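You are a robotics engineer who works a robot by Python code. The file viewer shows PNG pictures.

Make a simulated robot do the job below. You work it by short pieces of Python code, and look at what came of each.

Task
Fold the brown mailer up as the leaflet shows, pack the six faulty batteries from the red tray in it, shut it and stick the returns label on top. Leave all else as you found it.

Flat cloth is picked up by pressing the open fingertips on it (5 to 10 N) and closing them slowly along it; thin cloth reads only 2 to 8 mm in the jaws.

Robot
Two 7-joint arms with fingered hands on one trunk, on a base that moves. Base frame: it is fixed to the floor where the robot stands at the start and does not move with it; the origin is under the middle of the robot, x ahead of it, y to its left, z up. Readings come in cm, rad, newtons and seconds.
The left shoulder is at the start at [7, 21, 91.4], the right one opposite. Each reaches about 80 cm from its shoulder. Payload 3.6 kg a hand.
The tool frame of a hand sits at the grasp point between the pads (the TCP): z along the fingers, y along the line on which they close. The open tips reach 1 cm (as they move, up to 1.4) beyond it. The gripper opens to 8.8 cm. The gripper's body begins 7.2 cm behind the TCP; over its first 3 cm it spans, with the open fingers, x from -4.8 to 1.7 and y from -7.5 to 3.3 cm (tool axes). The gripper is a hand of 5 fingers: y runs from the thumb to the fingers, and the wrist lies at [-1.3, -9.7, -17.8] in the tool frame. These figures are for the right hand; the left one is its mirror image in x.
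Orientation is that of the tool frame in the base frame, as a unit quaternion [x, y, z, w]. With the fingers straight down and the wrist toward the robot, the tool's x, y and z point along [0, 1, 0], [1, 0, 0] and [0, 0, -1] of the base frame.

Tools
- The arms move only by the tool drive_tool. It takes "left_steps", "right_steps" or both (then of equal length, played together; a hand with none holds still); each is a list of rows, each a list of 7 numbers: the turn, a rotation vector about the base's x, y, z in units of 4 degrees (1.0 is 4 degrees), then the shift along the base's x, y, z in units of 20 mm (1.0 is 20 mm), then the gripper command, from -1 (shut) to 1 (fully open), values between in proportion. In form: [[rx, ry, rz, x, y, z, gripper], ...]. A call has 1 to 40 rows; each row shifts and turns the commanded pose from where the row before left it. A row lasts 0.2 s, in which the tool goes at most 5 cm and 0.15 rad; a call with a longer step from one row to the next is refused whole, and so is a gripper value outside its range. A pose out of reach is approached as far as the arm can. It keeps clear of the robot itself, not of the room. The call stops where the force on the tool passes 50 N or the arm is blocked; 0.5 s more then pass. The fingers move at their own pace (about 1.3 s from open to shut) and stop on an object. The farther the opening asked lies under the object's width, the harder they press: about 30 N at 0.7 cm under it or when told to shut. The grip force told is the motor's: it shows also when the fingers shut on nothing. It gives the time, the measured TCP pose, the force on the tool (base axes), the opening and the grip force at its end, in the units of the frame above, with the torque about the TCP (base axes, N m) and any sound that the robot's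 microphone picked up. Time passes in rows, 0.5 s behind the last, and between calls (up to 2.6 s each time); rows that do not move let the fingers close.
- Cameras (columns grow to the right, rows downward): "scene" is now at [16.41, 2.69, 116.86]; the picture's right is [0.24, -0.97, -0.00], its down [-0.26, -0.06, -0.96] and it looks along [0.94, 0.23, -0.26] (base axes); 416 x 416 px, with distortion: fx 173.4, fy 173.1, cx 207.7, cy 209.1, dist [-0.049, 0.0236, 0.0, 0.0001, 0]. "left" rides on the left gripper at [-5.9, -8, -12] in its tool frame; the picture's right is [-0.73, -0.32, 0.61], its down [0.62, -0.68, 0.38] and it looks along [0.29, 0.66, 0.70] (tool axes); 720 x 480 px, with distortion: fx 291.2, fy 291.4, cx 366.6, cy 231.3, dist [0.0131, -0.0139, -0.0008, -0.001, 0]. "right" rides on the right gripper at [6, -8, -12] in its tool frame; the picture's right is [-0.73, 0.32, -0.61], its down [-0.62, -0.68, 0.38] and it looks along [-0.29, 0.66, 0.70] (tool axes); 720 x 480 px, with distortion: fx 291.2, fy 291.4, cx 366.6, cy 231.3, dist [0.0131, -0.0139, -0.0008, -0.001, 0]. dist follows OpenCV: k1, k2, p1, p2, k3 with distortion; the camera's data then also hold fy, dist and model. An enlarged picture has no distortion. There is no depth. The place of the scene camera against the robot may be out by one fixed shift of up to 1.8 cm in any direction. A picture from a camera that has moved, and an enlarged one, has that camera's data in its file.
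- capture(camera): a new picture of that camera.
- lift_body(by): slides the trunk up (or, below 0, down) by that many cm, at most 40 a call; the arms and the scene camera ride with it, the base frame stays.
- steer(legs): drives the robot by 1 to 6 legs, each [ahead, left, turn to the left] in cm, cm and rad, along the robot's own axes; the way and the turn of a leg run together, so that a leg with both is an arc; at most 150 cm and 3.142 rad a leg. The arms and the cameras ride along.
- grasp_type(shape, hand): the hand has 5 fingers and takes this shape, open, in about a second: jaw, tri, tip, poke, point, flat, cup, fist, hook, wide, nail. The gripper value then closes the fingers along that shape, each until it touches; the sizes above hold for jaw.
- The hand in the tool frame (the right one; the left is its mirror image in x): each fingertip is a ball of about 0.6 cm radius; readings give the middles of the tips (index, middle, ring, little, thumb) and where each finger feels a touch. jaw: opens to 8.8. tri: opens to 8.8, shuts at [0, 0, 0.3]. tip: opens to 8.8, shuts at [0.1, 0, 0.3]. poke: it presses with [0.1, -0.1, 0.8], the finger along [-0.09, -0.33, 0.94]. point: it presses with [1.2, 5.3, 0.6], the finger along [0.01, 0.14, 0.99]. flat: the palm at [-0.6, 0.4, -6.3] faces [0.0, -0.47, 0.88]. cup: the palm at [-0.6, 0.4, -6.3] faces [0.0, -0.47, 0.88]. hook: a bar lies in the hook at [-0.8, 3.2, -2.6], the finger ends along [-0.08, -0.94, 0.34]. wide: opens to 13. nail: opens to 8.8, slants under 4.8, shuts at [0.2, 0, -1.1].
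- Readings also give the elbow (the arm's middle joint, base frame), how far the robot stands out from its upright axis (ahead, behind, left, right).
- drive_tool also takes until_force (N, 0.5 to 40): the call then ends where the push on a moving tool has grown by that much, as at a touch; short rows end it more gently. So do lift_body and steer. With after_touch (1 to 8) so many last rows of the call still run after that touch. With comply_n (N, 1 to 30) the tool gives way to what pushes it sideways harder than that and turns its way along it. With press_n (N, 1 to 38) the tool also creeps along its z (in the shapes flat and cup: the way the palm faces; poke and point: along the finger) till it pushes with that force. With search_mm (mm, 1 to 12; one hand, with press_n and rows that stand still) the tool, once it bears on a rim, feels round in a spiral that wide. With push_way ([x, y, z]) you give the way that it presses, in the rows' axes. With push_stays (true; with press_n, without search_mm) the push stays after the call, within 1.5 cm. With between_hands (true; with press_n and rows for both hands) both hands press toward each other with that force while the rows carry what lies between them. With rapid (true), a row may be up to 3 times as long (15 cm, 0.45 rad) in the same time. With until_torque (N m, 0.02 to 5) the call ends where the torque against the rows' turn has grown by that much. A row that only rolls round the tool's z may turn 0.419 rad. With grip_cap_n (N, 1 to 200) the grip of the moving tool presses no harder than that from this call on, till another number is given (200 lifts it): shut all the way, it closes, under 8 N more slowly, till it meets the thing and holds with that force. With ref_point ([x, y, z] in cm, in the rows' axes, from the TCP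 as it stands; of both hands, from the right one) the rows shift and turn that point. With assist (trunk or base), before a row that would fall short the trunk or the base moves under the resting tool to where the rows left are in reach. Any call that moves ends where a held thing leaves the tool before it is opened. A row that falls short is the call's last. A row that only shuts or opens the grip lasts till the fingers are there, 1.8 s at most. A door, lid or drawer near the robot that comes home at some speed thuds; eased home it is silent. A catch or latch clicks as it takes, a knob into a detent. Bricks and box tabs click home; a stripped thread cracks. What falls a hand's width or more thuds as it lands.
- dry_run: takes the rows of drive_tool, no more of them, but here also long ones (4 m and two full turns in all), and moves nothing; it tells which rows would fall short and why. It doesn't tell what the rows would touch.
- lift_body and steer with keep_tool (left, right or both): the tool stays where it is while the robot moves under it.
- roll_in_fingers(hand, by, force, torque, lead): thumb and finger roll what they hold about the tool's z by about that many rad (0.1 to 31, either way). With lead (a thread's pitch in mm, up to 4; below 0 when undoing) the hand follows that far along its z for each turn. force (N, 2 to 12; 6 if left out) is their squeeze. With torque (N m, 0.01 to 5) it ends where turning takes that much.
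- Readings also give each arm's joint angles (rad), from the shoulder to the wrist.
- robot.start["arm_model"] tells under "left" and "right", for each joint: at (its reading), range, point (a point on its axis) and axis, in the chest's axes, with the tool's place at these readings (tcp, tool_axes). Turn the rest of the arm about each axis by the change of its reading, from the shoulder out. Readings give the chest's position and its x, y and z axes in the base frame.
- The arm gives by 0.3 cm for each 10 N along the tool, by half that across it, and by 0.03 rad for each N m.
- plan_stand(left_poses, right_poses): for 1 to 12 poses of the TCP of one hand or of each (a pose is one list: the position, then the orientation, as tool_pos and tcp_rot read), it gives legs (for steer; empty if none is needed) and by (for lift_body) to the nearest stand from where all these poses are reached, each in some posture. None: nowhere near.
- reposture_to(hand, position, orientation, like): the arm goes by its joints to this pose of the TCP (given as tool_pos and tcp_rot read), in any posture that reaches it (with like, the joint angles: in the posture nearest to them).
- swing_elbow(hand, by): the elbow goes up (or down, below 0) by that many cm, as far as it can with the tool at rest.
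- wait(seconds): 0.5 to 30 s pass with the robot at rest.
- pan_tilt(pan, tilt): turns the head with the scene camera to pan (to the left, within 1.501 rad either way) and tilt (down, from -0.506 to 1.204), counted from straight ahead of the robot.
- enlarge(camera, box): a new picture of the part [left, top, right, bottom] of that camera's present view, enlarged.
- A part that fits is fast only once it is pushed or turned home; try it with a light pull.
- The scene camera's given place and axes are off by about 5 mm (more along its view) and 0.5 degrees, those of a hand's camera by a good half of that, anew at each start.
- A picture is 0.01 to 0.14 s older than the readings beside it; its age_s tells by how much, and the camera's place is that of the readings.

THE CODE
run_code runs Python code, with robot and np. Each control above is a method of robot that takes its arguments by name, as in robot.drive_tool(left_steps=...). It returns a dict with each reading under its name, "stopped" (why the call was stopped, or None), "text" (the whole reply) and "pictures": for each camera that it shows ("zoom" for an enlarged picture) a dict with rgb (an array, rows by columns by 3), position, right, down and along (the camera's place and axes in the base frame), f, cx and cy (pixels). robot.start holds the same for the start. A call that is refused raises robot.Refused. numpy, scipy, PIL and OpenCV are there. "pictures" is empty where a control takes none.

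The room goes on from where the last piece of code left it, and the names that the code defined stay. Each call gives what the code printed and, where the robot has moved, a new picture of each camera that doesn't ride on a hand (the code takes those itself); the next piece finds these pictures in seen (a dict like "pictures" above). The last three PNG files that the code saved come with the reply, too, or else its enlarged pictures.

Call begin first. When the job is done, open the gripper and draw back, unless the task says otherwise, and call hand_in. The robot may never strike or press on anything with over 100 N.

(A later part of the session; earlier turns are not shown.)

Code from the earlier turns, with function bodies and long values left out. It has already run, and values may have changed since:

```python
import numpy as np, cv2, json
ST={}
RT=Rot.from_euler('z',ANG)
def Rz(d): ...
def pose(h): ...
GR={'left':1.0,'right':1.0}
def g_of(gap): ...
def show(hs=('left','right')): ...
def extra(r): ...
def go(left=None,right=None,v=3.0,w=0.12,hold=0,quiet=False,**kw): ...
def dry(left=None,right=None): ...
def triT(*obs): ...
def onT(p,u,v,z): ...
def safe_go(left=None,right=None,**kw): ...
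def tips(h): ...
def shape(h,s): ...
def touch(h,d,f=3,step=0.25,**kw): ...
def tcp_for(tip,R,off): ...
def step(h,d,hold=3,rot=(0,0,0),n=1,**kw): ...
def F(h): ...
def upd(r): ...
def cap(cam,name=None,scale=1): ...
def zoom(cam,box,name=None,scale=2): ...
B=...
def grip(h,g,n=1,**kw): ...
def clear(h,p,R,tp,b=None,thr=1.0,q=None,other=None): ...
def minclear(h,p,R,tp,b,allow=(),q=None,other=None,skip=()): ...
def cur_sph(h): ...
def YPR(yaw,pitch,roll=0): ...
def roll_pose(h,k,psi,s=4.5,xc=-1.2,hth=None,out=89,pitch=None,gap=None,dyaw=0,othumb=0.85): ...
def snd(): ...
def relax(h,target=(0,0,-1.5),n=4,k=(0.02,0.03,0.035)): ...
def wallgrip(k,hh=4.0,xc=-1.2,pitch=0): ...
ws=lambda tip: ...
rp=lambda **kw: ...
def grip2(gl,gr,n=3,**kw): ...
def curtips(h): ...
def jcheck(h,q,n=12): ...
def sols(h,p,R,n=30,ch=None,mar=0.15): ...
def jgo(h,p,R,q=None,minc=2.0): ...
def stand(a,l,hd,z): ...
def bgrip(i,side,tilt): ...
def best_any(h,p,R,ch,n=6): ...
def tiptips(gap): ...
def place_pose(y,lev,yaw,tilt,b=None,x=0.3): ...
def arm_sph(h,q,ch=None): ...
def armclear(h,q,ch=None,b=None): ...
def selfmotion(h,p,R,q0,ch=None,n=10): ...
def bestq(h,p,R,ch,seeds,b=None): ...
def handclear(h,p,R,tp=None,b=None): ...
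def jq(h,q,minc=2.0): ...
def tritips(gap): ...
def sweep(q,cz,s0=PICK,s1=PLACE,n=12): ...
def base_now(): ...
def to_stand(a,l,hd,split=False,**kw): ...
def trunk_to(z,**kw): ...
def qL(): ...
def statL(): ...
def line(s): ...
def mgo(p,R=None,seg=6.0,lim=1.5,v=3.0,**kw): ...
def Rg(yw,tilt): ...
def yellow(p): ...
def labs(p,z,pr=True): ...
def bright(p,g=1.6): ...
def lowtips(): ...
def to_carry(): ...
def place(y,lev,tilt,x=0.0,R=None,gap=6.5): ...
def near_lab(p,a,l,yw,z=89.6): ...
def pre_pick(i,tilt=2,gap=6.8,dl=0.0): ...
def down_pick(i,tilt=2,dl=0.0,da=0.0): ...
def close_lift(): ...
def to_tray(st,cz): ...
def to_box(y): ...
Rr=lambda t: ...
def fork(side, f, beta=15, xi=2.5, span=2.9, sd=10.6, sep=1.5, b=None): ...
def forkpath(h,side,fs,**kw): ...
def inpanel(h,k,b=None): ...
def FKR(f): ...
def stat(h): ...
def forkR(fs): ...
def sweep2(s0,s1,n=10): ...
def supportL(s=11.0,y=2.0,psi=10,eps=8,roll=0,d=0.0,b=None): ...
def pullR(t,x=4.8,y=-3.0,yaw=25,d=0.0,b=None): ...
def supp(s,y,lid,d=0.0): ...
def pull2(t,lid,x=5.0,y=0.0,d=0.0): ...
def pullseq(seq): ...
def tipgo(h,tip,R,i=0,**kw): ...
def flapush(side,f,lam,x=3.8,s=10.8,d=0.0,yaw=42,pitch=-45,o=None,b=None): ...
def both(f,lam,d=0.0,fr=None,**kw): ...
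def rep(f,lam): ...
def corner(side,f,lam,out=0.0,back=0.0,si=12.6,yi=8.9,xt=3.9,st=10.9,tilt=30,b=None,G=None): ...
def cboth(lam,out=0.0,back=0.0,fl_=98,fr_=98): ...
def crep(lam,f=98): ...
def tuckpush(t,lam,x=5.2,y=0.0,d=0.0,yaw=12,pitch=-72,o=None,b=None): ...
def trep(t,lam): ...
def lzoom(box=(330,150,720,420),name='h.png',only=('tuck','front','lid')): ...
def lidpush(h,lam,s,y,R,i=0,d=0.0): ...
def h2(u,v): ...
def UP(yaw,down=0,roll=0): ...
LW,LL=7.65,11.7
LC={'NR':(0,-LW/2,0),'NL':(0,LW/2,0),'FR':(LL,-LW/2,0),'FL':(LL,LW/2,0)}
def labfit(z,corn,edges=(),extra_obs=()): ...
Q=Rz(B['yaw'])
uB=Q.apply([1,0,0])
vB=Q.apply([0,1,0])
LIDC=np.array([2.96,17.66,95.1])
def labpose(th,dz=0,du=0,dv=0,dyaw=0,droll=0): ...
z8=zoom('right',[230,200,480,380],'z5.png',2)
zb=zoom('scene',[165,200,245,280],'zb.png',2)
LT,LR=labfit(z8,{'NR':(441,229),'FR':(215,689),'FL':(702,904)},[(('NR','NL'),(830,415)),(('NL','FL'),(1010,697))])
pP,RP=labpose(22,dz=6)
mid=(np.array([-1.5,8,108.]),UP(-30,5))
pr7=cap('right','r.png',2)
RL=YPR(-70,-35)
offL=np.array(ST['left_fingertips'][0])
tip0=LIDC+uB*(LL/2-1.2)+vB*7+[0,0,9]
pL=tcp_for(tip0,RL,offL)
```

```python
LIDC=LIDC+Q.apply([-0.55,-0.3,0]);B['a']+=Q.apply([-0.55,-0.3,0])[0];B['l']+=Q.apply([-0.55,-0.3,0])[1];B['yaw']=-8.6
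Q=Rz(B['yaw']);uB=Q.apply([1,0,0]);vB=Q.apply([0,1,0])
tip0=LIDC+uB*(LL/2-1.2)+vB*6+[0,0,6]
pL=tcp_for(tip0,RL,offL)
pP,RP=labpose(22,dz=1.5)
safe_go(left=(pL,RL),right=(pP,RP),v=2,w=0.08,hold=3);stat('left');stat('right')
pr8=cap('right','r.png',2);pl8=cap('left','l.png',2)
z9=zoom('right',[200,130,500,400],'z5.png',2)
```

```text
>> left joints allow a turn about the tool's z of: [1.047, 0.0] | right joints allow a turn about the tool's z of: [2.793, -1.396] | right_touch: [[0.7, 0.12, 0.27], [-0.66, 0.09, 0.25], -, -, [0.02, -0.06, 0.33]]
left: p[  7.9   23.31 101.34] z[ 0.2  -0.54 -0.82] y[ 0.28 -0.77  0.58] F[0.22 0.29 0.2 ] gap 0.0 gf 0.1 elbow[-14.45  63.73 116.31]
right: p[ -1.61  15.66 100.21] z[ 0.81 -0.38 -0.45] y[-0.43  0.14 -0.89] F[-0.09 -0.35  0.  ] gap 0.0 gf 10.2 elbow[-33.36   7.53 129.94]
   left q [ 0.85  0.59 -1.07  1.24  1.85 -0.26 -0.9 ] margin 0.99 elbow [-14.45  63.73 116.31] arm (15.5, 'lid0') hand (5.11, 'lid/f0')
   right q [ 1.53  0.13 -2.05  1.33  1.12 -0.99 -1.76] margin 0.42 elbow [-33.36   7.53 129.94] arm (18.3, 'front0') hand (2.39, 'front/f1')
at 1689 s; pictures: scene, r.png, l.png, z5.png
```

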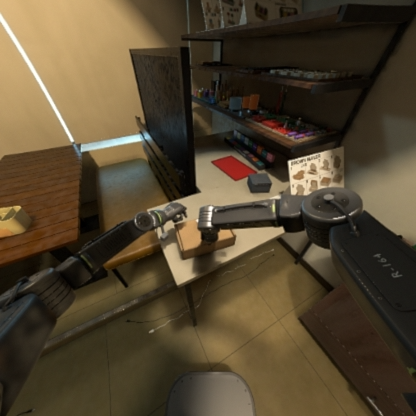

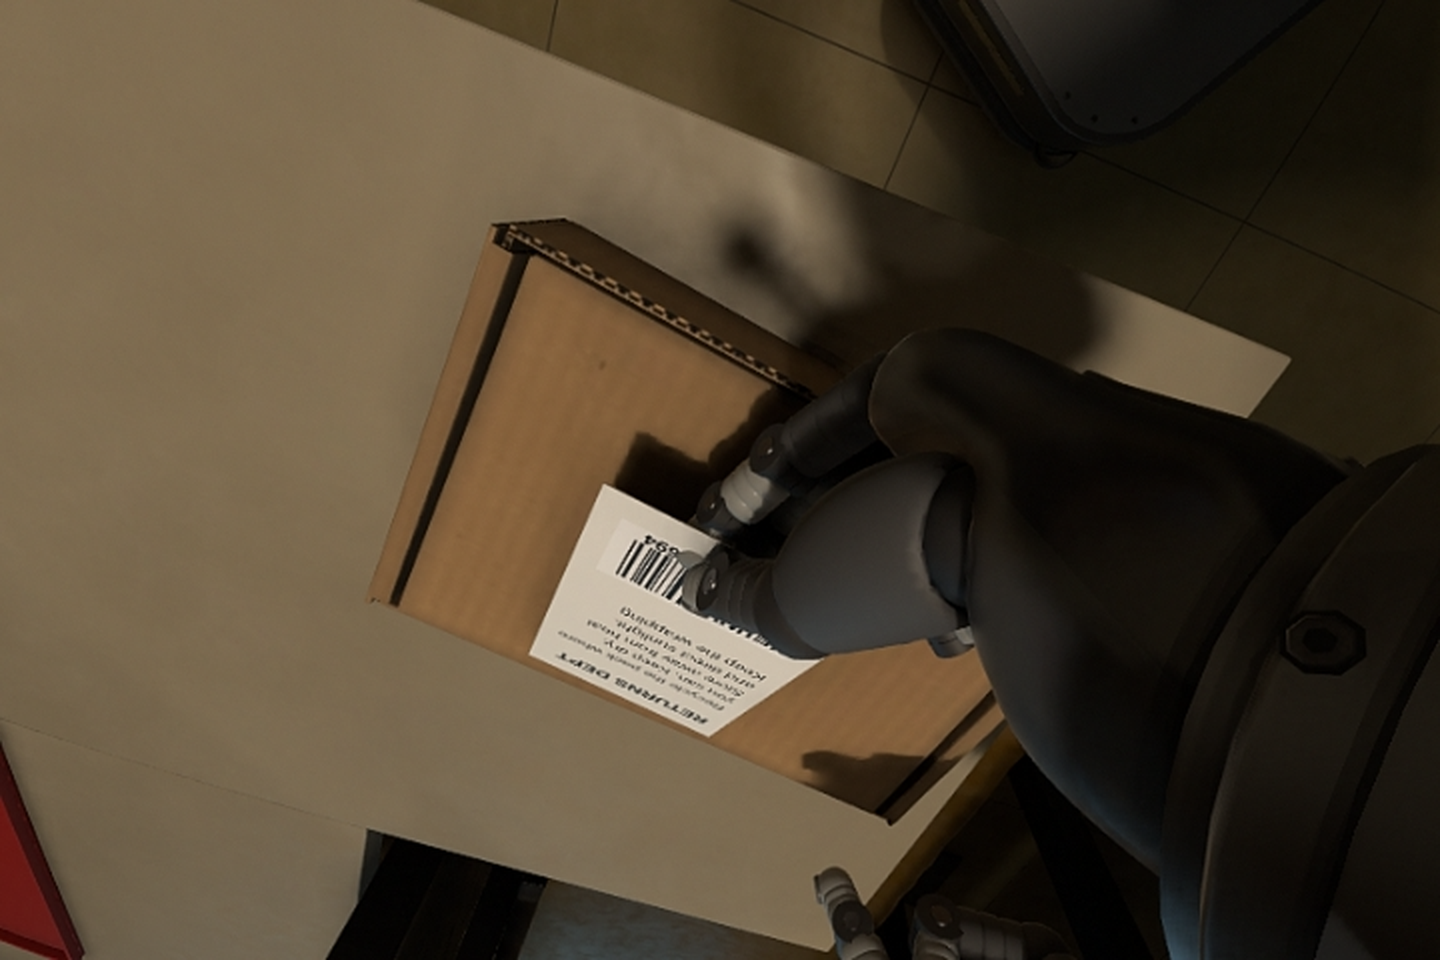

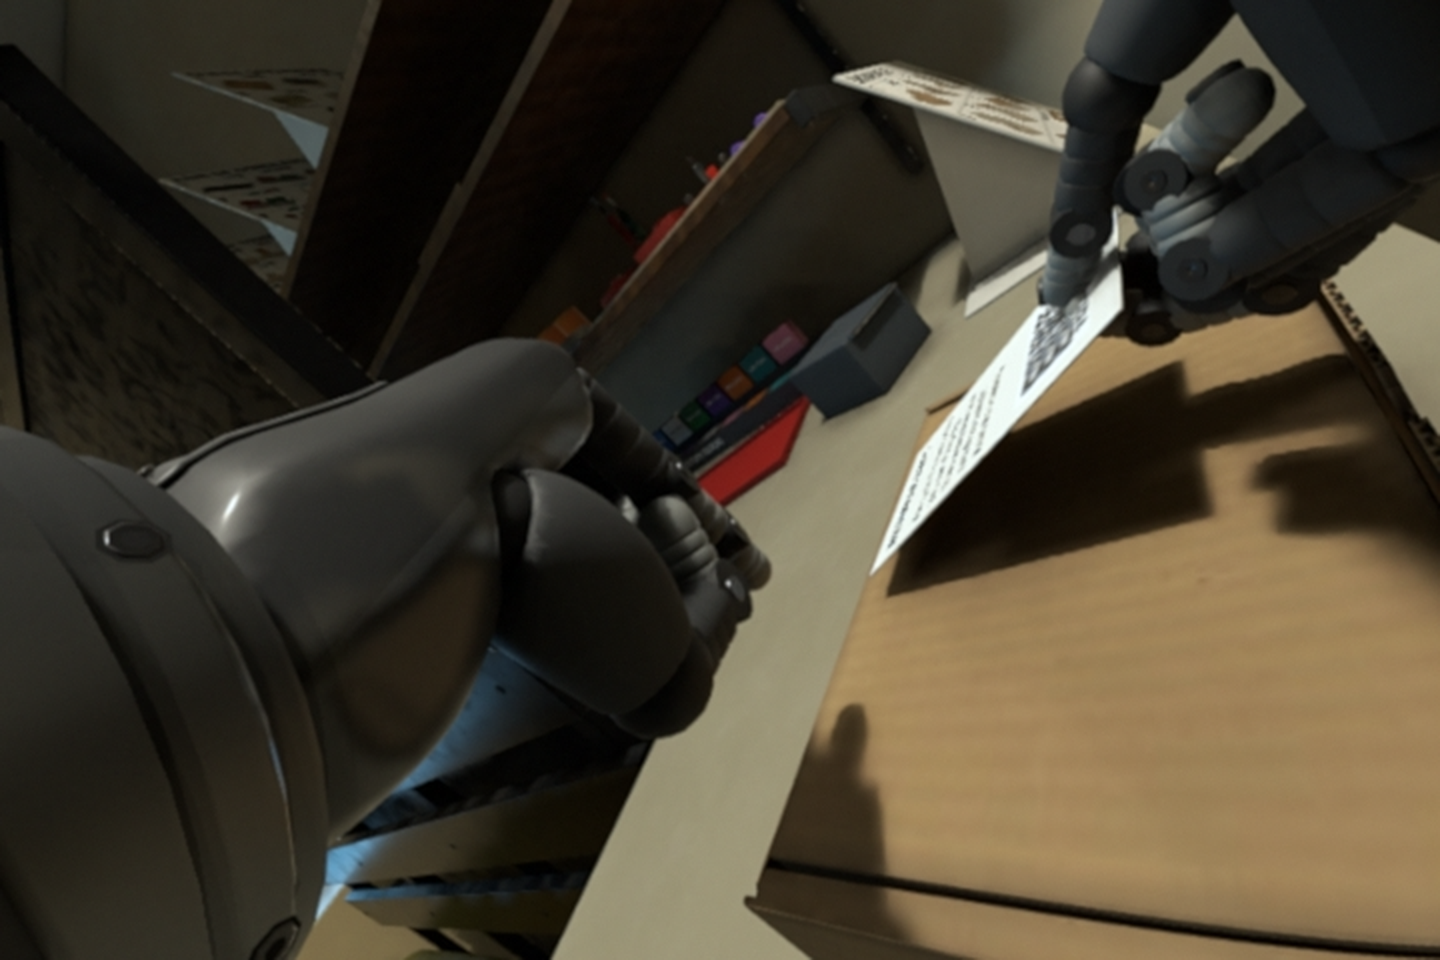

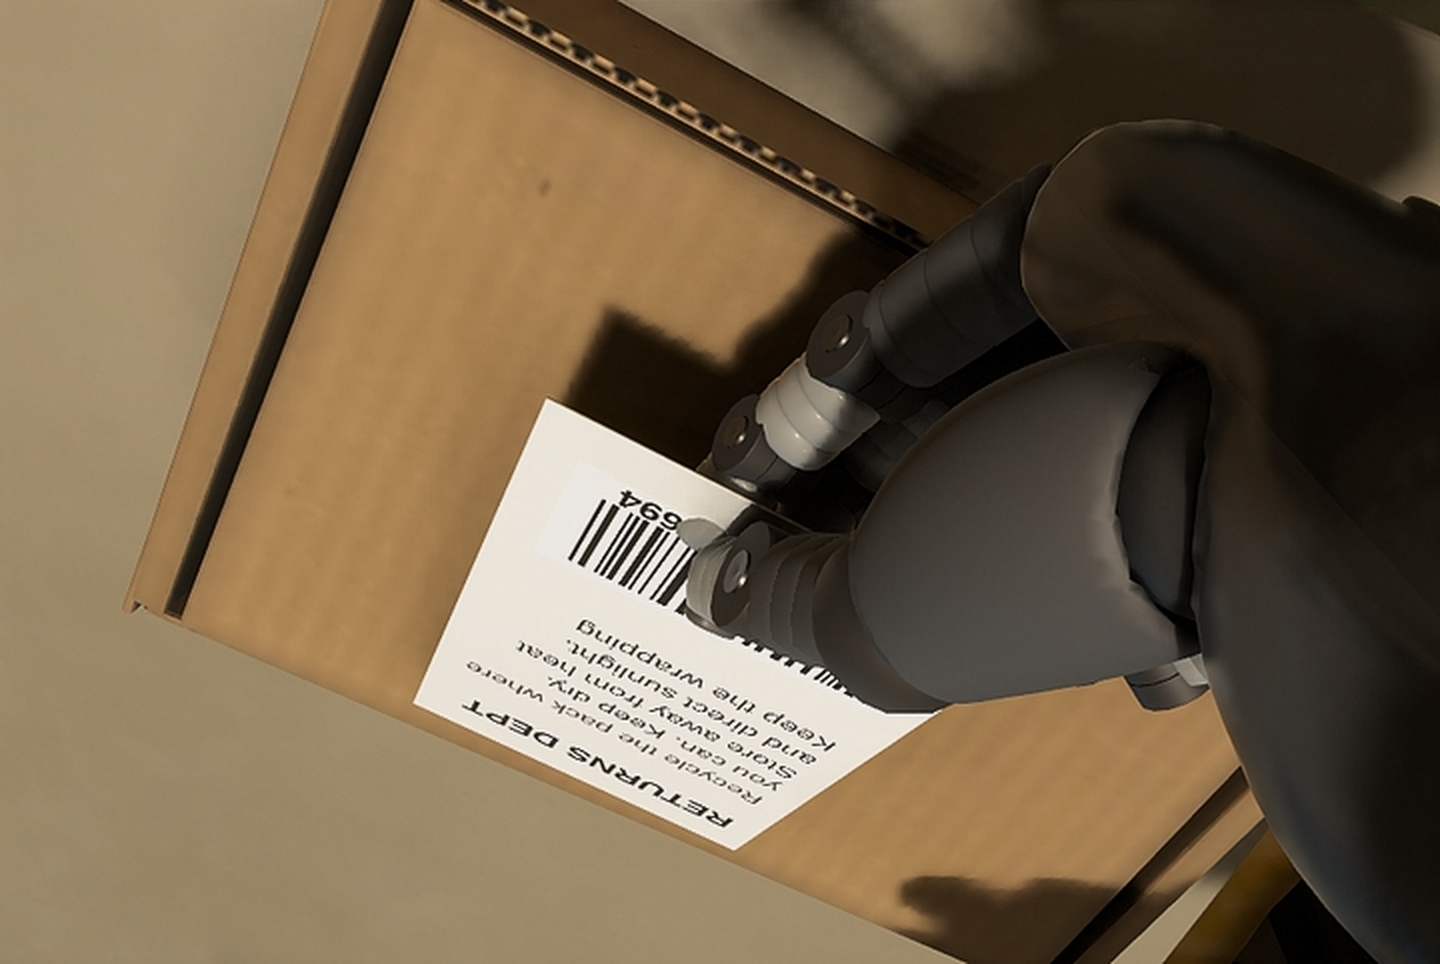

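```python
LT,LR=labfit(z9,{'NR':(547,398),'FR':(413,702),'FL':(735,850)},[(('NR','NL'),(800,522)),(('NL','FL'),(943,708))])
p,R=pose('right')
for k in LC: print(k,Q.inv().apply(p+R.apply(LT+LR.apply(LC[k]))-LIDC))
print((Q.inv()*R*LR).as_euler('ZYX',degrees=True))
for k,uv,z in (('lid FR',(533,256),95.1),('lid BR',(398,606),95.2),('lid BL',(876,812),95.2)):
    X=onT(pr8,*h2(*uv),z);print(k,Q.inv().apply(X-LIDC))
print('lid BR tri',triT((pr7,*h2(457,539)),(pr8,*h2(398,606))),'BL',triT((pr8,*h2(876,812)),(pl8,*h2(769,857))))
X,e=triT((pr8,*h2(709,736)),(pl8,*h2(870,574)));print('label FL tri',Q.inv().apply(X-LIDC),e)
pP,RP=labpose(21,dz=0.3)
safe_go(right=(pP,RP),v=0.3,w=0.02,hold=3)
z9=zoom('right',[200,130,500,400],'z5.png',2);zl9=zoom('left',[360,110,690,350],'l.png',2)
```

```text
res [ 0.4 -0.7  0.9  0.8 -0.7 -0.5 -0.5 -0.4 -1.8]
NR [-5.   -5.85  5.76]
NL [-5.07  1.79  6.  ]
FR [ 5.76 -5.61  1.17]
FL [5.69 2.03 1.41]
[ 1.28 23.08  1.92]
lid FR [ -7.53 -10.87   0.  ]
lid BR [  7.29 -11.     0.1 ]
lid BL [ 7.27 11.24  0.1 ]
lid BR tri (array([ 7.29,  5.79, 95.83]), [0.01, 0.01]) BL (array([10.73, 27.1 , 95.82]), [0.15, 0.15])
label FL tri [5.61 1.99 1.67] [0.14, 0.14]
  >> right joints allow a turn about the tool's z of: [2.793, -1.222] | right_touch: [[0.67, -0.06, 0.25], [-0.73, 0.09, 0.27], -, -, [0.03, 0.01, 0.36]]
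right: p[-1.74 15.51 98.92] z[ 0.82 -0.4  -0.41] y[-0.4   0.12 -0.91] F[ 0.32 -0.31 -0.1 ] gap 0.0 gf 10.0 elbow[-33.3    8.07 129.29]
at 1691 s; pictures: scene, z5.png, l.png
```

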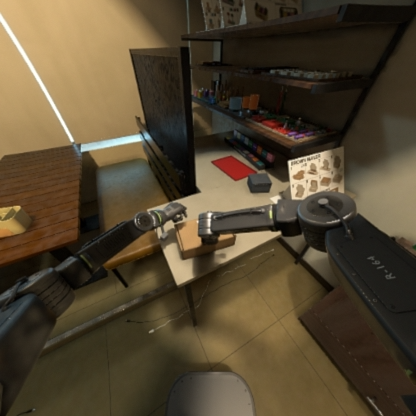

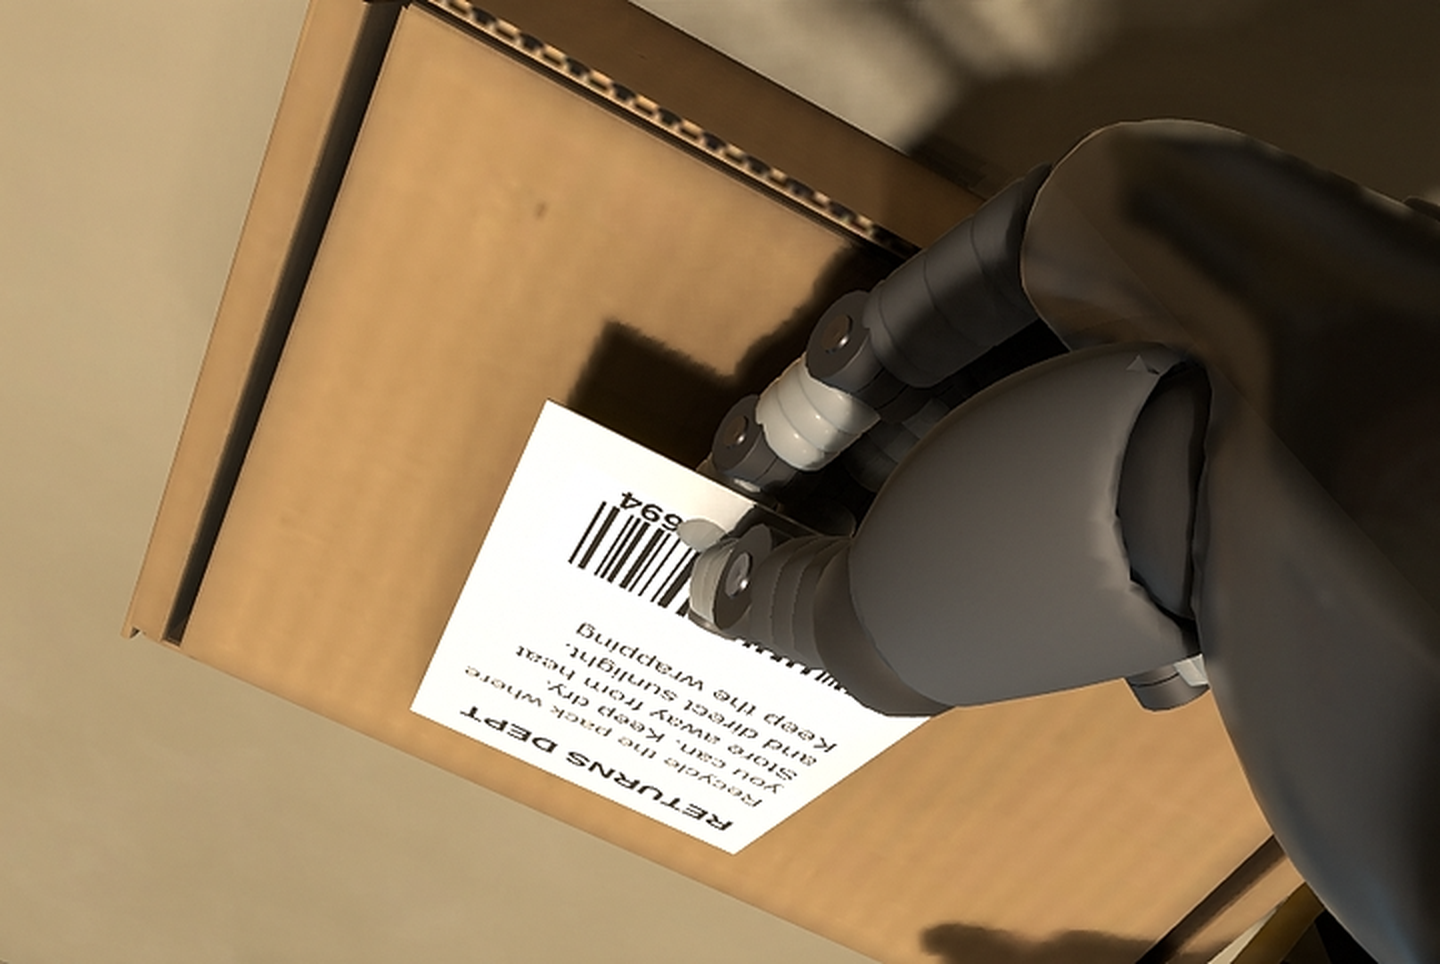

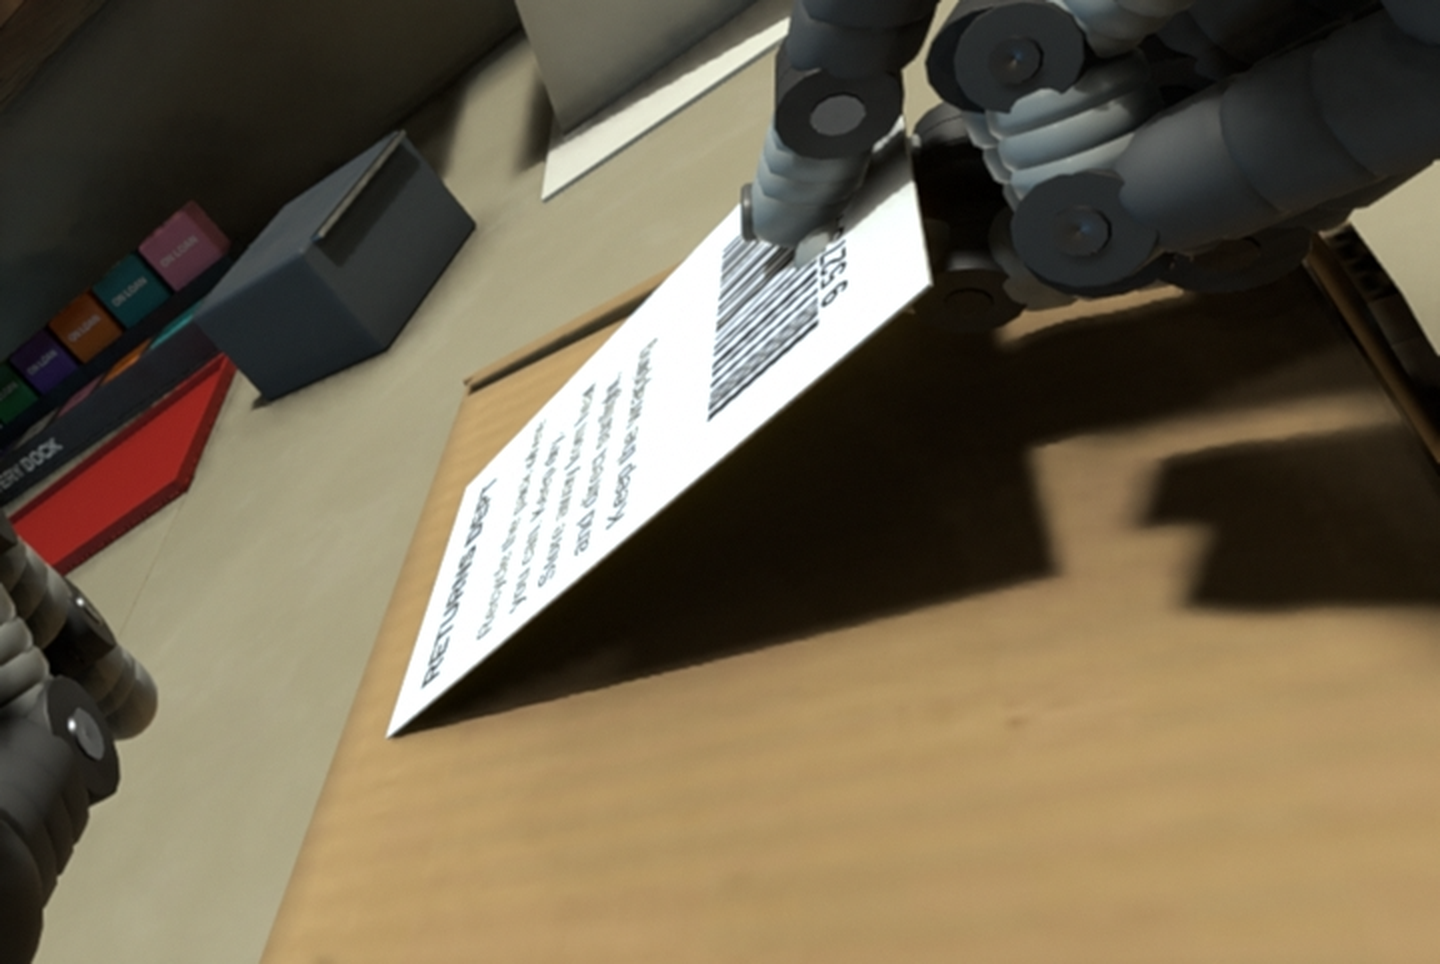

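```python
zz=95.5
D={}
for k,uv in (('lid FR',(409,6)),('lid BR',(182,644)),('lid back',(880,962)),('lid left',(1165,962)),('lid left2',(1280,848)),('lab FR',(410,710)),('lab FL',(733,854))):
    D[k]=Q.inv().apply(onT(z9,*h2(*uv),zz)-LIDC);print(k,D[k])
X,e=triT((z9,*h2(733,854)),(zl9,*h2(387,738)));print('FL tri',Q.inv().apply(X-LIDC),e)
X,e=triT((z9,*h2(410,710)),(zl9,*h2(466,486)));print('FR tri',Q.inv().apply(X-LIDC),e)
tip1=LIDC+uB*(LL/2-1.3)+vB*(-2.2)+[0,0,3.5]
pL=tcp_for(tip1,RL,offL)
print(minclear('left',pL,RL,curtips('left'),B,other=cur_sph('right')),clear('left',pL-[0,0,2],RL,curtips('left'),B,thr=3,other=('right',*pose('right'),curtips('right'))))
```

```text
lid FR [ -7.64 -10.7    0.4 ]
lid BR [  6.88 -10.86   0.4 ]
lid back [7.12 6.08 0.4 ]
lid left [ 3.47 11.24  0.4 ]
lid left2 [-0.66 11.01  0.4 ]
lab FR [ 5.92 -6.04  0.4 ]
lab FL [5.89 1.64 0.4 ]
FL tri [5.91 1.62 0.54] [0.12, 0.12]
FR tri [ 5.95 -6.03  0.54] [0.13, 0.13]
(2.35, 'other/cam') back/f0:2.7 lid/f0:0.5 lid/thumb:1.4 other/cam:2.2
at 1691 s; pictures: none, as the robot has not moved
```

```python
p,R=pose('right')
go(right=[(p+[0,0,0.35],R),(p+[0,0,0.35]-uB*0.3+vB*0.1,R),(p-uB*0.3+vB*0.1+[0,0,-0.05],R)],v=0.3,hold=2)
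RL=YPR(-85,-35)
tip1=LIDC+uB*(LL/2-0.3-1.0)+vB*(-2.1)+[0,0,3.2]
pL=tcp_for(tip1,RL,offL)
print(clear('left',pL-[0,0,2],RL,curtips('left'),B,thr=4,other=('right',*pose('right'),curtips('right'))))
safe_go(left=(pL,RL),v=1.5,w=0.06,hold=3);stat('left')
print('F0',F('left'),F('right'))
r=touch('left',[0,0,-2.4],f=1.5,step=0.1)
print(ST['left_fingertips'][0],'tip',Q.inv().apply(tips('left')[0]-LIDC))
z9=zoom('right',[200,170,500,440],'z5.png',2);pl9=cap('left','l.png',2)
```

```text
>> right joints allow a turn about the tool's z of: [2.793, -1.222] | right_touch: [[0.72, -0.01, 0.32], [-0.71, 0.08, 0.2], -, -, [0.06, 0.01, 0.27]]
right: p[-2.09 15.58 98.8 ] z[ 0.82 -0.4  -0.41] y[-0.4   0.12 -0.91] F[ 0.62 -0.84 -0.3 ] gap 0.0 gf 9.8 elbow[-33.25   8.03 129.38]
back/f0:2.6 lid/f0:0.2 lid/f1:3.6 lid/f2:4.0 lid/thumb:1.1
  >> left joints allow a turn about the tool's z of: [0.0, -0.349] | right_touch: [[0.67, 0.05, 0.32], [-0.7, 0.03, 0.24], -, -, [-0.01, -0.06, 0.17]]
left: p[ 6.51 15.07 98.33] z[ 0.05 -0.57 -0.82] y[ 0.07 -0.82  0.57] F[0.96 0.87 0.5 ] gap 0.0 gf 0.1 elbow[-16.07  50.53 116.63]
   left q [ 0.94  0.15 -0.78  0.56  2.05 -0.72 -1.55] margin 0.52 elbow [-16.07  50.53 116.63] arm (9.3, 'lid0') hand (2.11, 'lid/f0')
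F0 [ 0.14 -0.01 -0.16] [-0.22 -0.04 -0.05]
  >> left joints allow a turn about the tool's z of: [0.0, -0.349] | stopped in row 22 (left hand): the force on the tool changed by as much as was asked; the commanded pose now lies on the row's line, as far along as the tool got | left_touch: [[-0.34, -0.19, 0.51], -, -, -, -] | right_touch: [[0.68, 0.03, 0.23], [-0.71, 0.1, 0.14], -, -, [-0.02, -0.02, 0.15]]
left: p[ 6.62 15.05 96.41] z[ 0.05 -0.57 -0.82] y[ 0.07 -0.82  0.57] F[0.34 0.23 2.3 ] gap 0.0 gf 0.2 elbow[-16.51  47.06 118.14]
[-0.11, 0.17, 0.23] tip [ 4.52 -2.02  1.22]
at 1700 s; pictures: scene, z5.png, l.png
```

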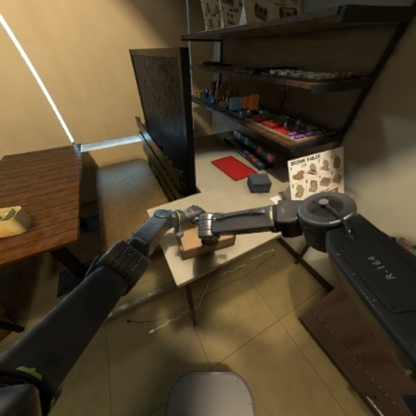

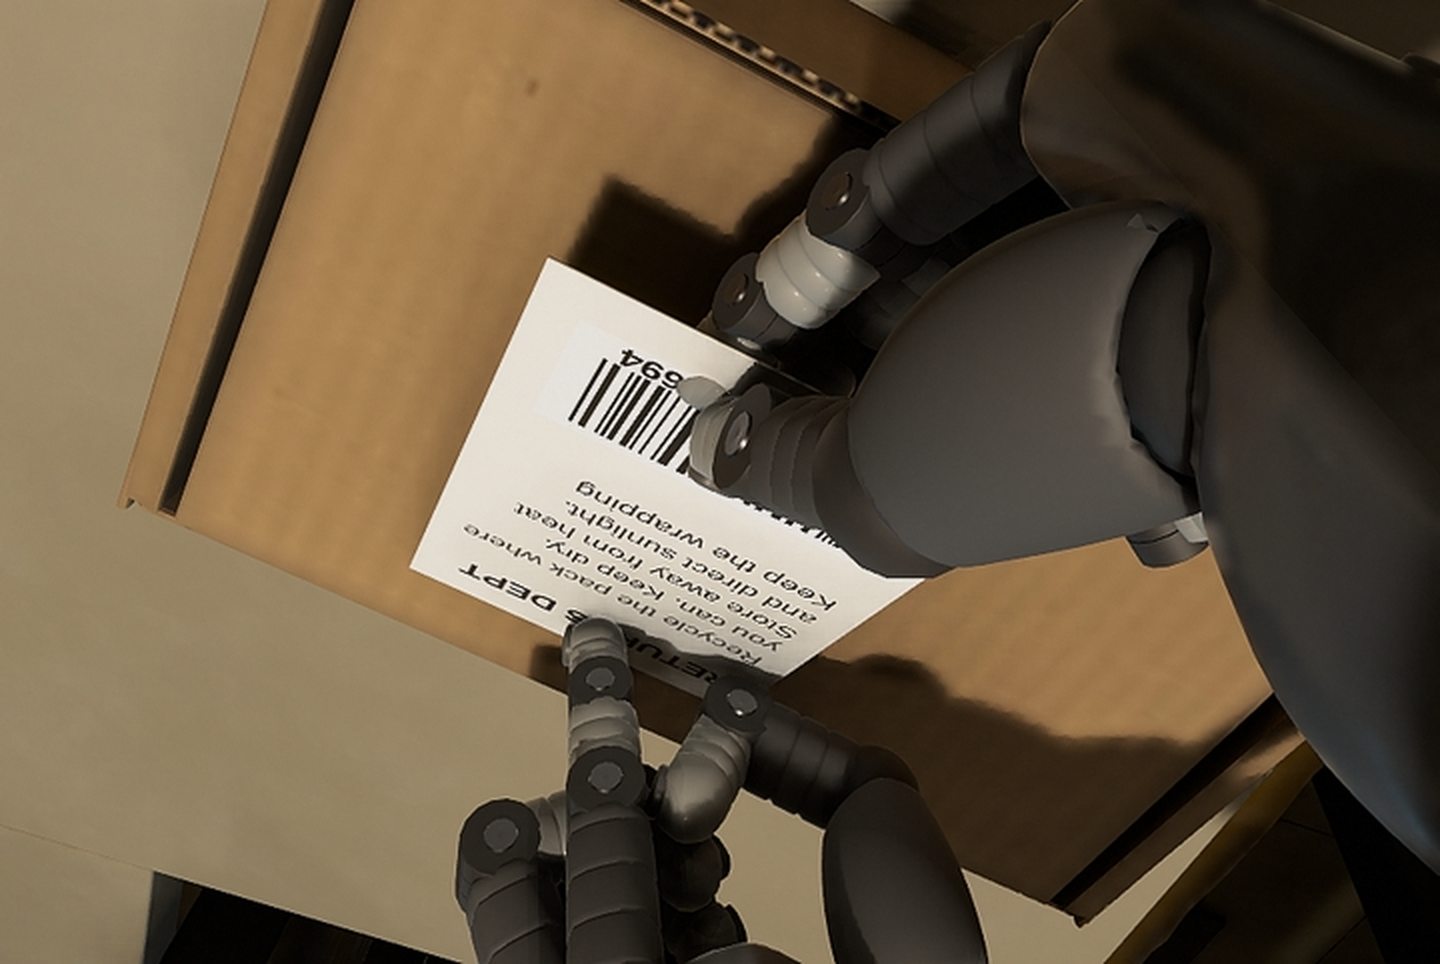

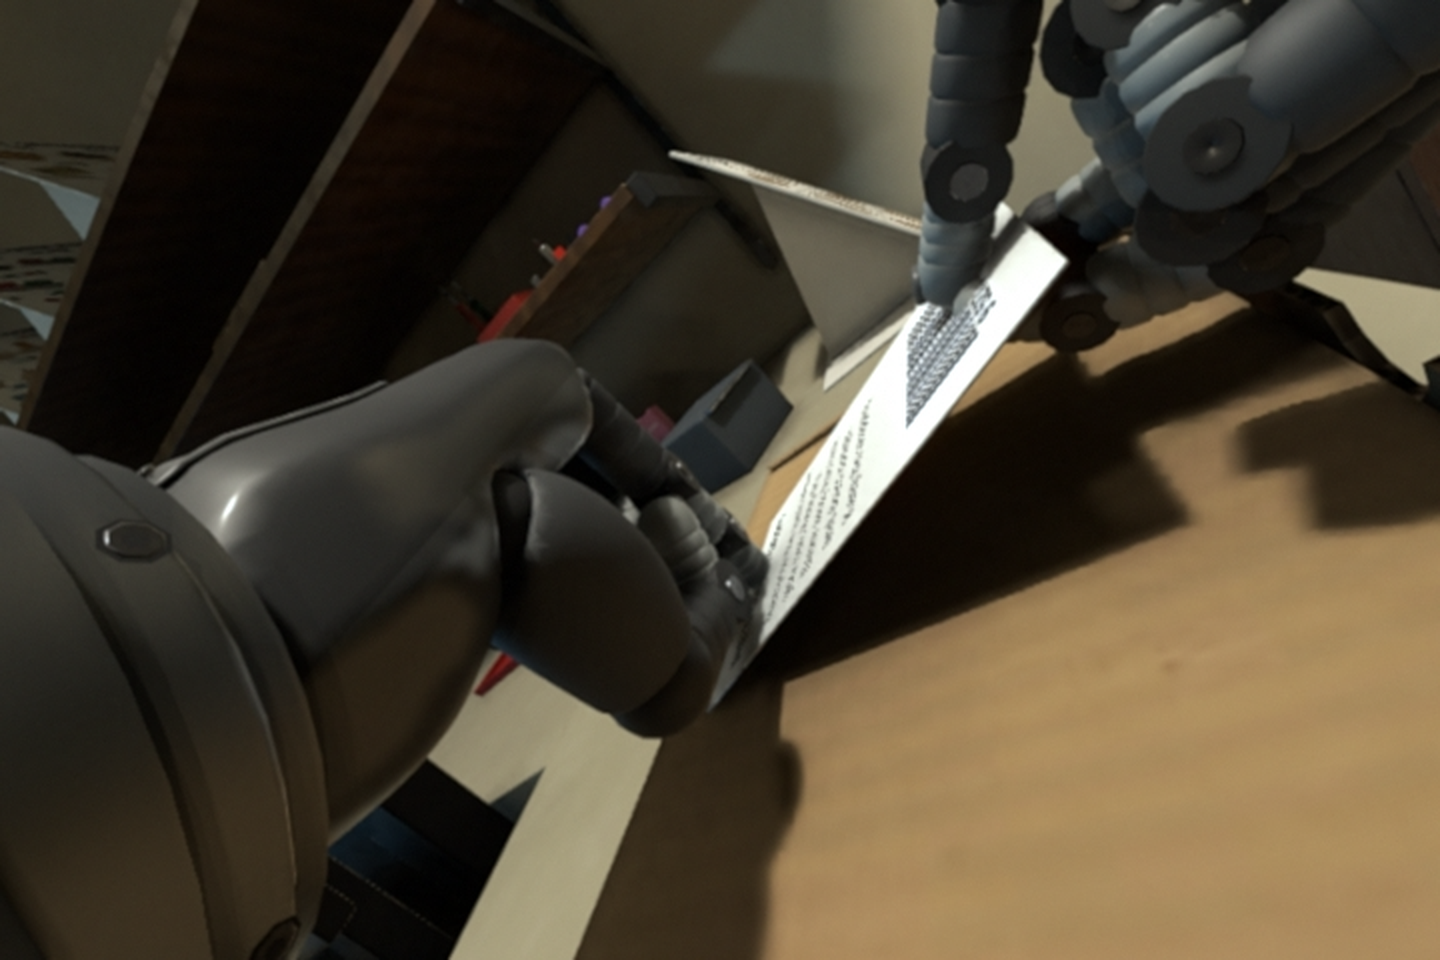

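```python
step('left',[0,0,-0.12],hold=3);print('FL',F('left'),ST['left_fingertips'][0])
r=grip('right',g_of(1.3),n=4);print('FL',F('left'),'FR',F('right'),ST['left_fingertips'][0])
pl9=cap('left','l0.png',1)
p,R=pose('right');pl_,Rl_=pose('left')
rowsR=[[0,0,0,*map(float,RT.apply(-uB*0.3+[0,0,0.03])/2),GR['right']]]*14+[[0,0,0,0,0,0,GR['right']]]*3
rowsL=[[0,0,0,0,0,-0.02,GR['left']]]*10+[[0,0,0,0,0,0,GR['left']]]*7
r=upd(robot.drive_tool(left_steps=rowsL,right_steps=rowsR,until_force=6));extra(r);show();print('FL',F('left'),ST['left_fingertips'][0])
z9=zoom('right',[200,170,500,440],'z5.png',2);pl9=cap('left','l.png',2)
```

```text
FL [1.2  0.38 2.7 ] [-0.11, 0.17, 0.23]
  >> right joints allow a turn about the tool's z of: [2.793, -1.222] | left_touch: [[-0.3, -0.23, 0.65], -, -, -, -]
right: p[-1.94 15.85 98.79] z[ 0.82 -0.4  -0.41] y[-0.4   0.11 -0.91] F[ 0.7  -0.18  0.1 ] gap 1.33 gf 0.1 elbow[-33.33   8.16 129.33]
FL [ 0.9  -0.14  2.52] FR [-0.25  0.11 -0.38] [-0.11, 0.17, 0.23]
  >> left joints allow a turn about the tool's z of: [0.0, -0.349] | right joints allow a turn about the tool's z of: [2.793, -1.047] | left_touch: [[-0.24, -0.36, 0.66], -, -, -, -]
left: p[ 6.51 14.95 96.09] z[ 0.05 -0.57 -0.82] y[ 0.07 -0.82  0.57] F[ 0.73 -0.27  1.  ] gap 0.0 gf 0.0 elbow[-16.69  47.17 118.31]
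right: p[-6.09 16.37 99.32] z[ 0.82 -0.4  -0.41] y[-0.4   0.12 -0.91] F[-0.06 -0.44  1.1 ] gap 1.28 gf 0.0 elbow[-35.09   5.6  129.1 ]
FL [-0.02 -0.06  0.24] [-0.23, 0.02, 0.25]
at 1707 s; pictures: scene, l0.png, z5.png, l.png
```

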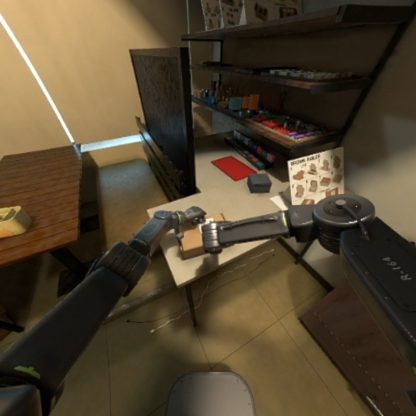

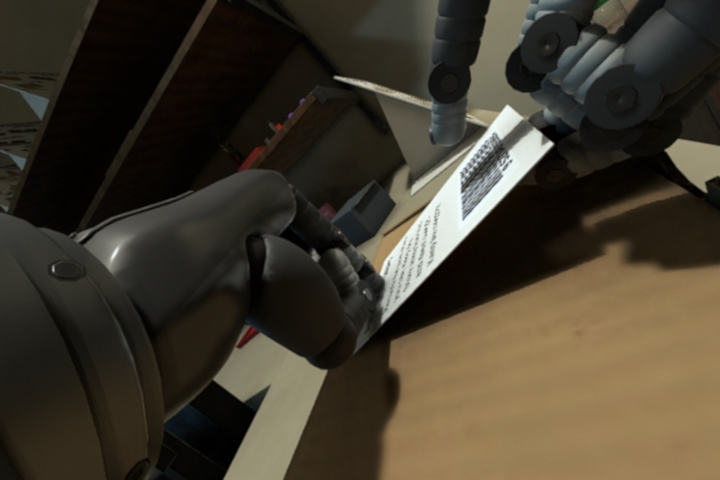

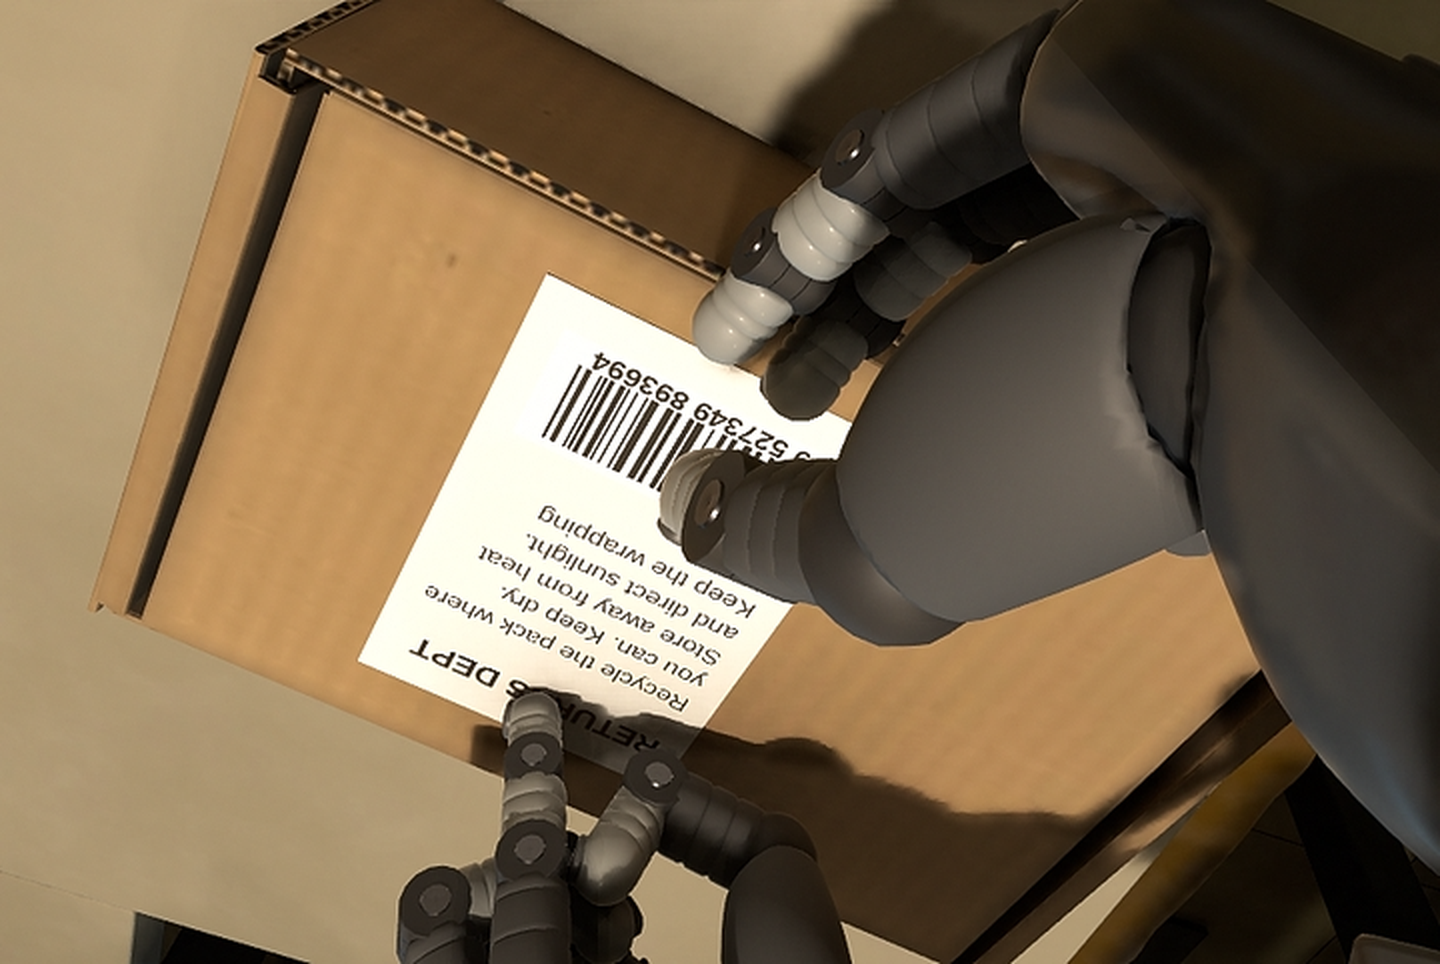

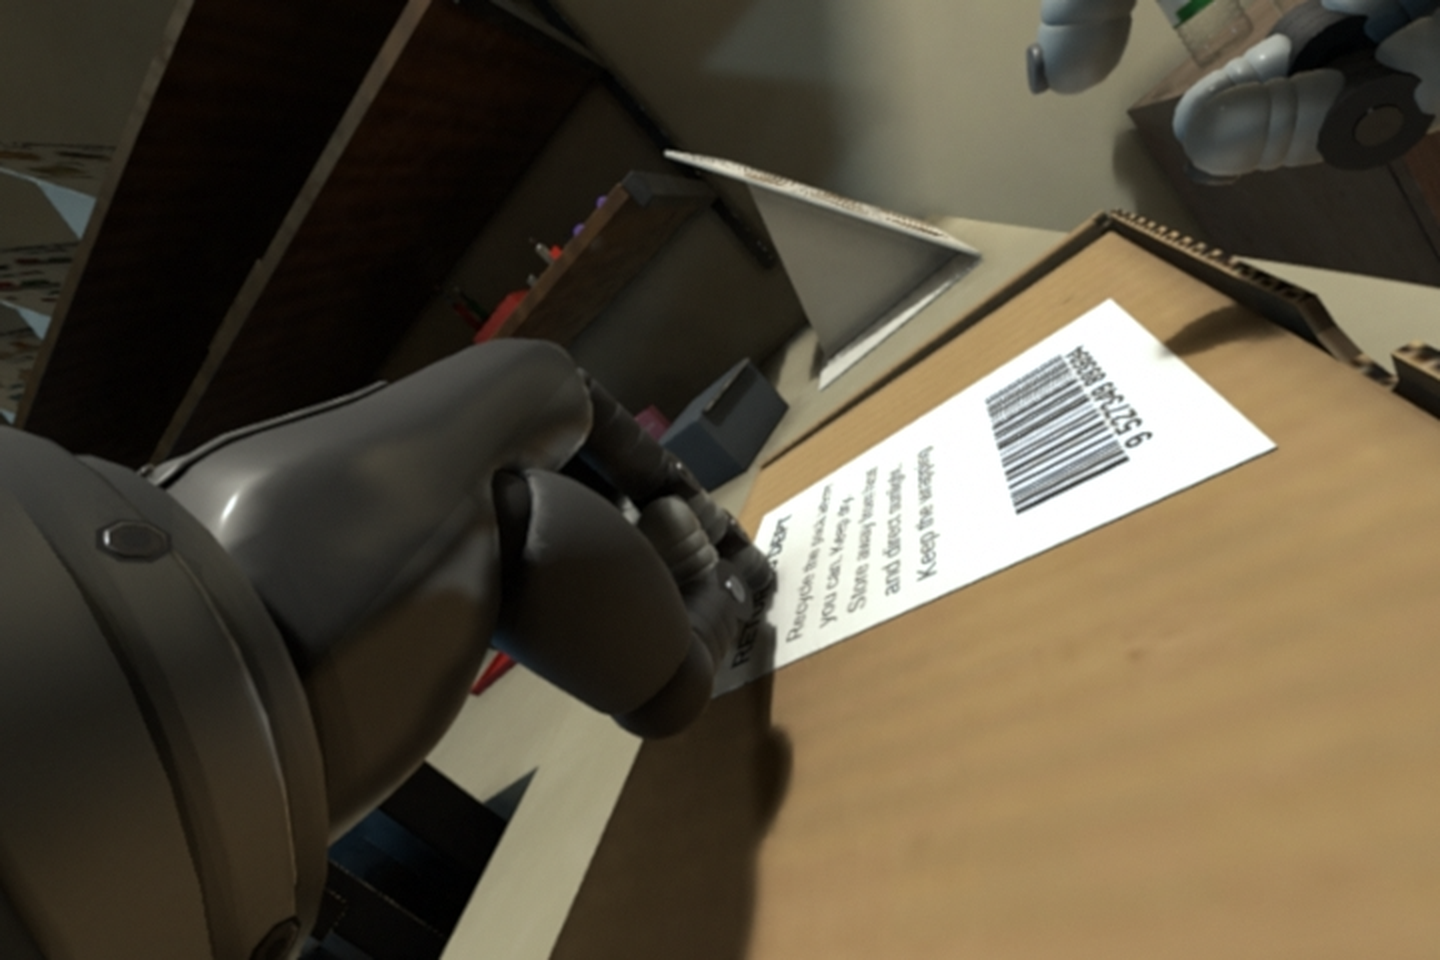

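```python
p,R=pose('right');pl_,Rl_=pose('left')
safe_go(right=[(p+[-1,-1,4],R),(np.array([-7,6,106.]),UP(-12,22))],left=[(pl_+[0,0,3],Rl_),(pl_+[-1,2,8],YPR(-70,-25))],v=1.5,w=0.06,hold=2);stat('right');stat('left')
shape('left','jaw');grip('left',g_of(0.6),n=3,grip_cap_n=12);print(np.round(ST['left_fingertips'],2))
LABC=LIDC+uB*(-0.25)+vB*(-2.15)
for yaw in (-45,-60,-75):
  for pit in (0,-8):
    Rj=YPR(yaw,pit)
    print(yaw,pit,[dry(left=(LABC+uB*du+vB*dv+[0,0,1.2],Rj))['text'][:21] for du,dv in ((4.5,-2.5),)],minclear('left',LABC+uB*-4.5+vB*-2.5+[0,0,1.2],Rj,curtips('left'),B,other=cur_sph('right'),skip=('lid','front','tuck','fL','fR')))
pr9=cap('right','r.png',2)
```

```text
>> left joints allow a turn about the tool's z of: [0.0, 0.0] | right joints allow a turn about the tool's z of: [3.491, -1.396]
left: p[  5.39  17.24 104.02] z[ 0.15 -0.4  -0.91] y[ 0.31 -0.85  0.42] F[ 0.22  0.29 -0.6 ] gap 0.0 gf 0.0 elbow[-13.33  58.74 117.73]
right: p[ -6.97   5.96 105.96] z[ 0.91 -0.19 -0.37] y[-0.37  0.08 -0.93] F[-0.27  0.75  0.2 ] gap 1.28 gf 0.1 elbow[-42.92  -2.45 133.76]
   left off by [-0.13  0.28 -0.07] 0.2 deg
   right q [ 1.65  0.6  -2.04  1.71  1.04 -0.82 -2.02] margin 0.52 elbow [-42.92  -2.45 133.76] arm (25.0, 'front0') hand (8.17, 'sR/f1')
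   left q [ 0.98  0.45 -1.1   1.25  1.12 -0.48 -0.13] margin 0.85 elbow [-13.33  58.74 117.73] arm (17.3, 'lid0') hand (7.82, 'lid/f0')
  >> left joints allow a turn about the tool's z of: [0.0, 0.0]
left: p[  5.38  17.21 104.03] z[ 0.15 -0.4  -0.91] y[ 0.31 -0.85  0.42] F[0.9  0.74 0.5 ] gap 0.63 gf 0.0 elbow[-13.33  58.74 117.73]
[[-0.51  0.92  0.29]
 [ 0.85  0.88  0.36]
 [ 2.26  0.95 -0.01]
 [ 3.58  1.04 -1.01]
 [ 0.03 -0.94  0.18]]
every row is in reach
left fingertips at the last pose, as now bent (base frame): [[80.5, 8.0, 96.1], [79.9, 9.3, 96.0], [79.4, 10.6, 96.4], [78.9, 11.8, 97.4], [78.6, 7.6, 96.2]]
-45 0 ['every row is in reach'] (1.24, 'other/cam')
every row is in reach
left fingertips at the last pose, as now bent (base frame): [[80.5, 8.0, 96.2], [79.9, 9.3, 96.1], [79.4, 10.6, 96.5], [78.8, 11.7, 97.5], [78.6, 7.7, 96.0]]
-45 -8 ['every row is in reach'] (2.37, 'other/cam')
left hand would fall short: row 2 (row 2: the arm is stretched; short by 0.6 cm and 0.035 rad; the last pose is in reach with the trunk moved by -5.0 cm; with assist the robot looks for a place from which the rows are in reach)
left fingertips at the last pose, as now bent (base frame): [[80.5, 7.7, 96.1], [80.2, 9.1, 96.0], [80.0, 10.5, 96.4], [79.9, 11.8, 97.4], [78.5, 7.9, 96.2]]
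-60 0 ['left hand would fall '] (3.97, 'other/cam')
every row is in reach
left fingertips at the last pose, as now bent (base frame): [[80.5, 7.8, 96.2], [80.2, 9.1, 96.1], [80.0, 10.5, 96.5], [79.7, 11.8, 97.5], [78.5, 7.9, 96.0]]
-60 -8 ['every row is in reach'] (4.47, 'r2R/f0')
left hand would fall short: row 2 (row 2: the arm is stretched; short by 1.5 cm and 0.07 rad; the last pose is in reach with the trunk moved by -10.0 cm; with assist the robot looks for a place from which the rows are in reach)
left fingertips at the last pose, as now bent (base frame): [[80.3, 7.5, 96.1], [80.4, 8.9, 96.0], [80.7, 10.3, 96.4], [80.9, 11.6, 97.4], [78.5, 8.2, 96.2]]
-75 0 ['left hand would fall '] (4.08, 'r2R/f0')
left hand would fall short: row 1 (row 1: the arm is stretched; short by 0.5 cm and 0.017 rad; the last pose is in reach with the trunk moved by -5.0 cm; with assist the robot looks for a place from which the rows are in reach)
left fingertips at the last pose, as now bent (base frame): [[80.4, 7.5, 96.2], [80.5, 8.9, 96.1], [80.6, 10.3, 96.5], [80.7, 11.6, 97.5], [78.5, 8.2, 96.0]]
-75 -8 ['left hand would fall '] (4.4, 'r2R/f0')
at 1714 s; pictures: scene, r.png
```

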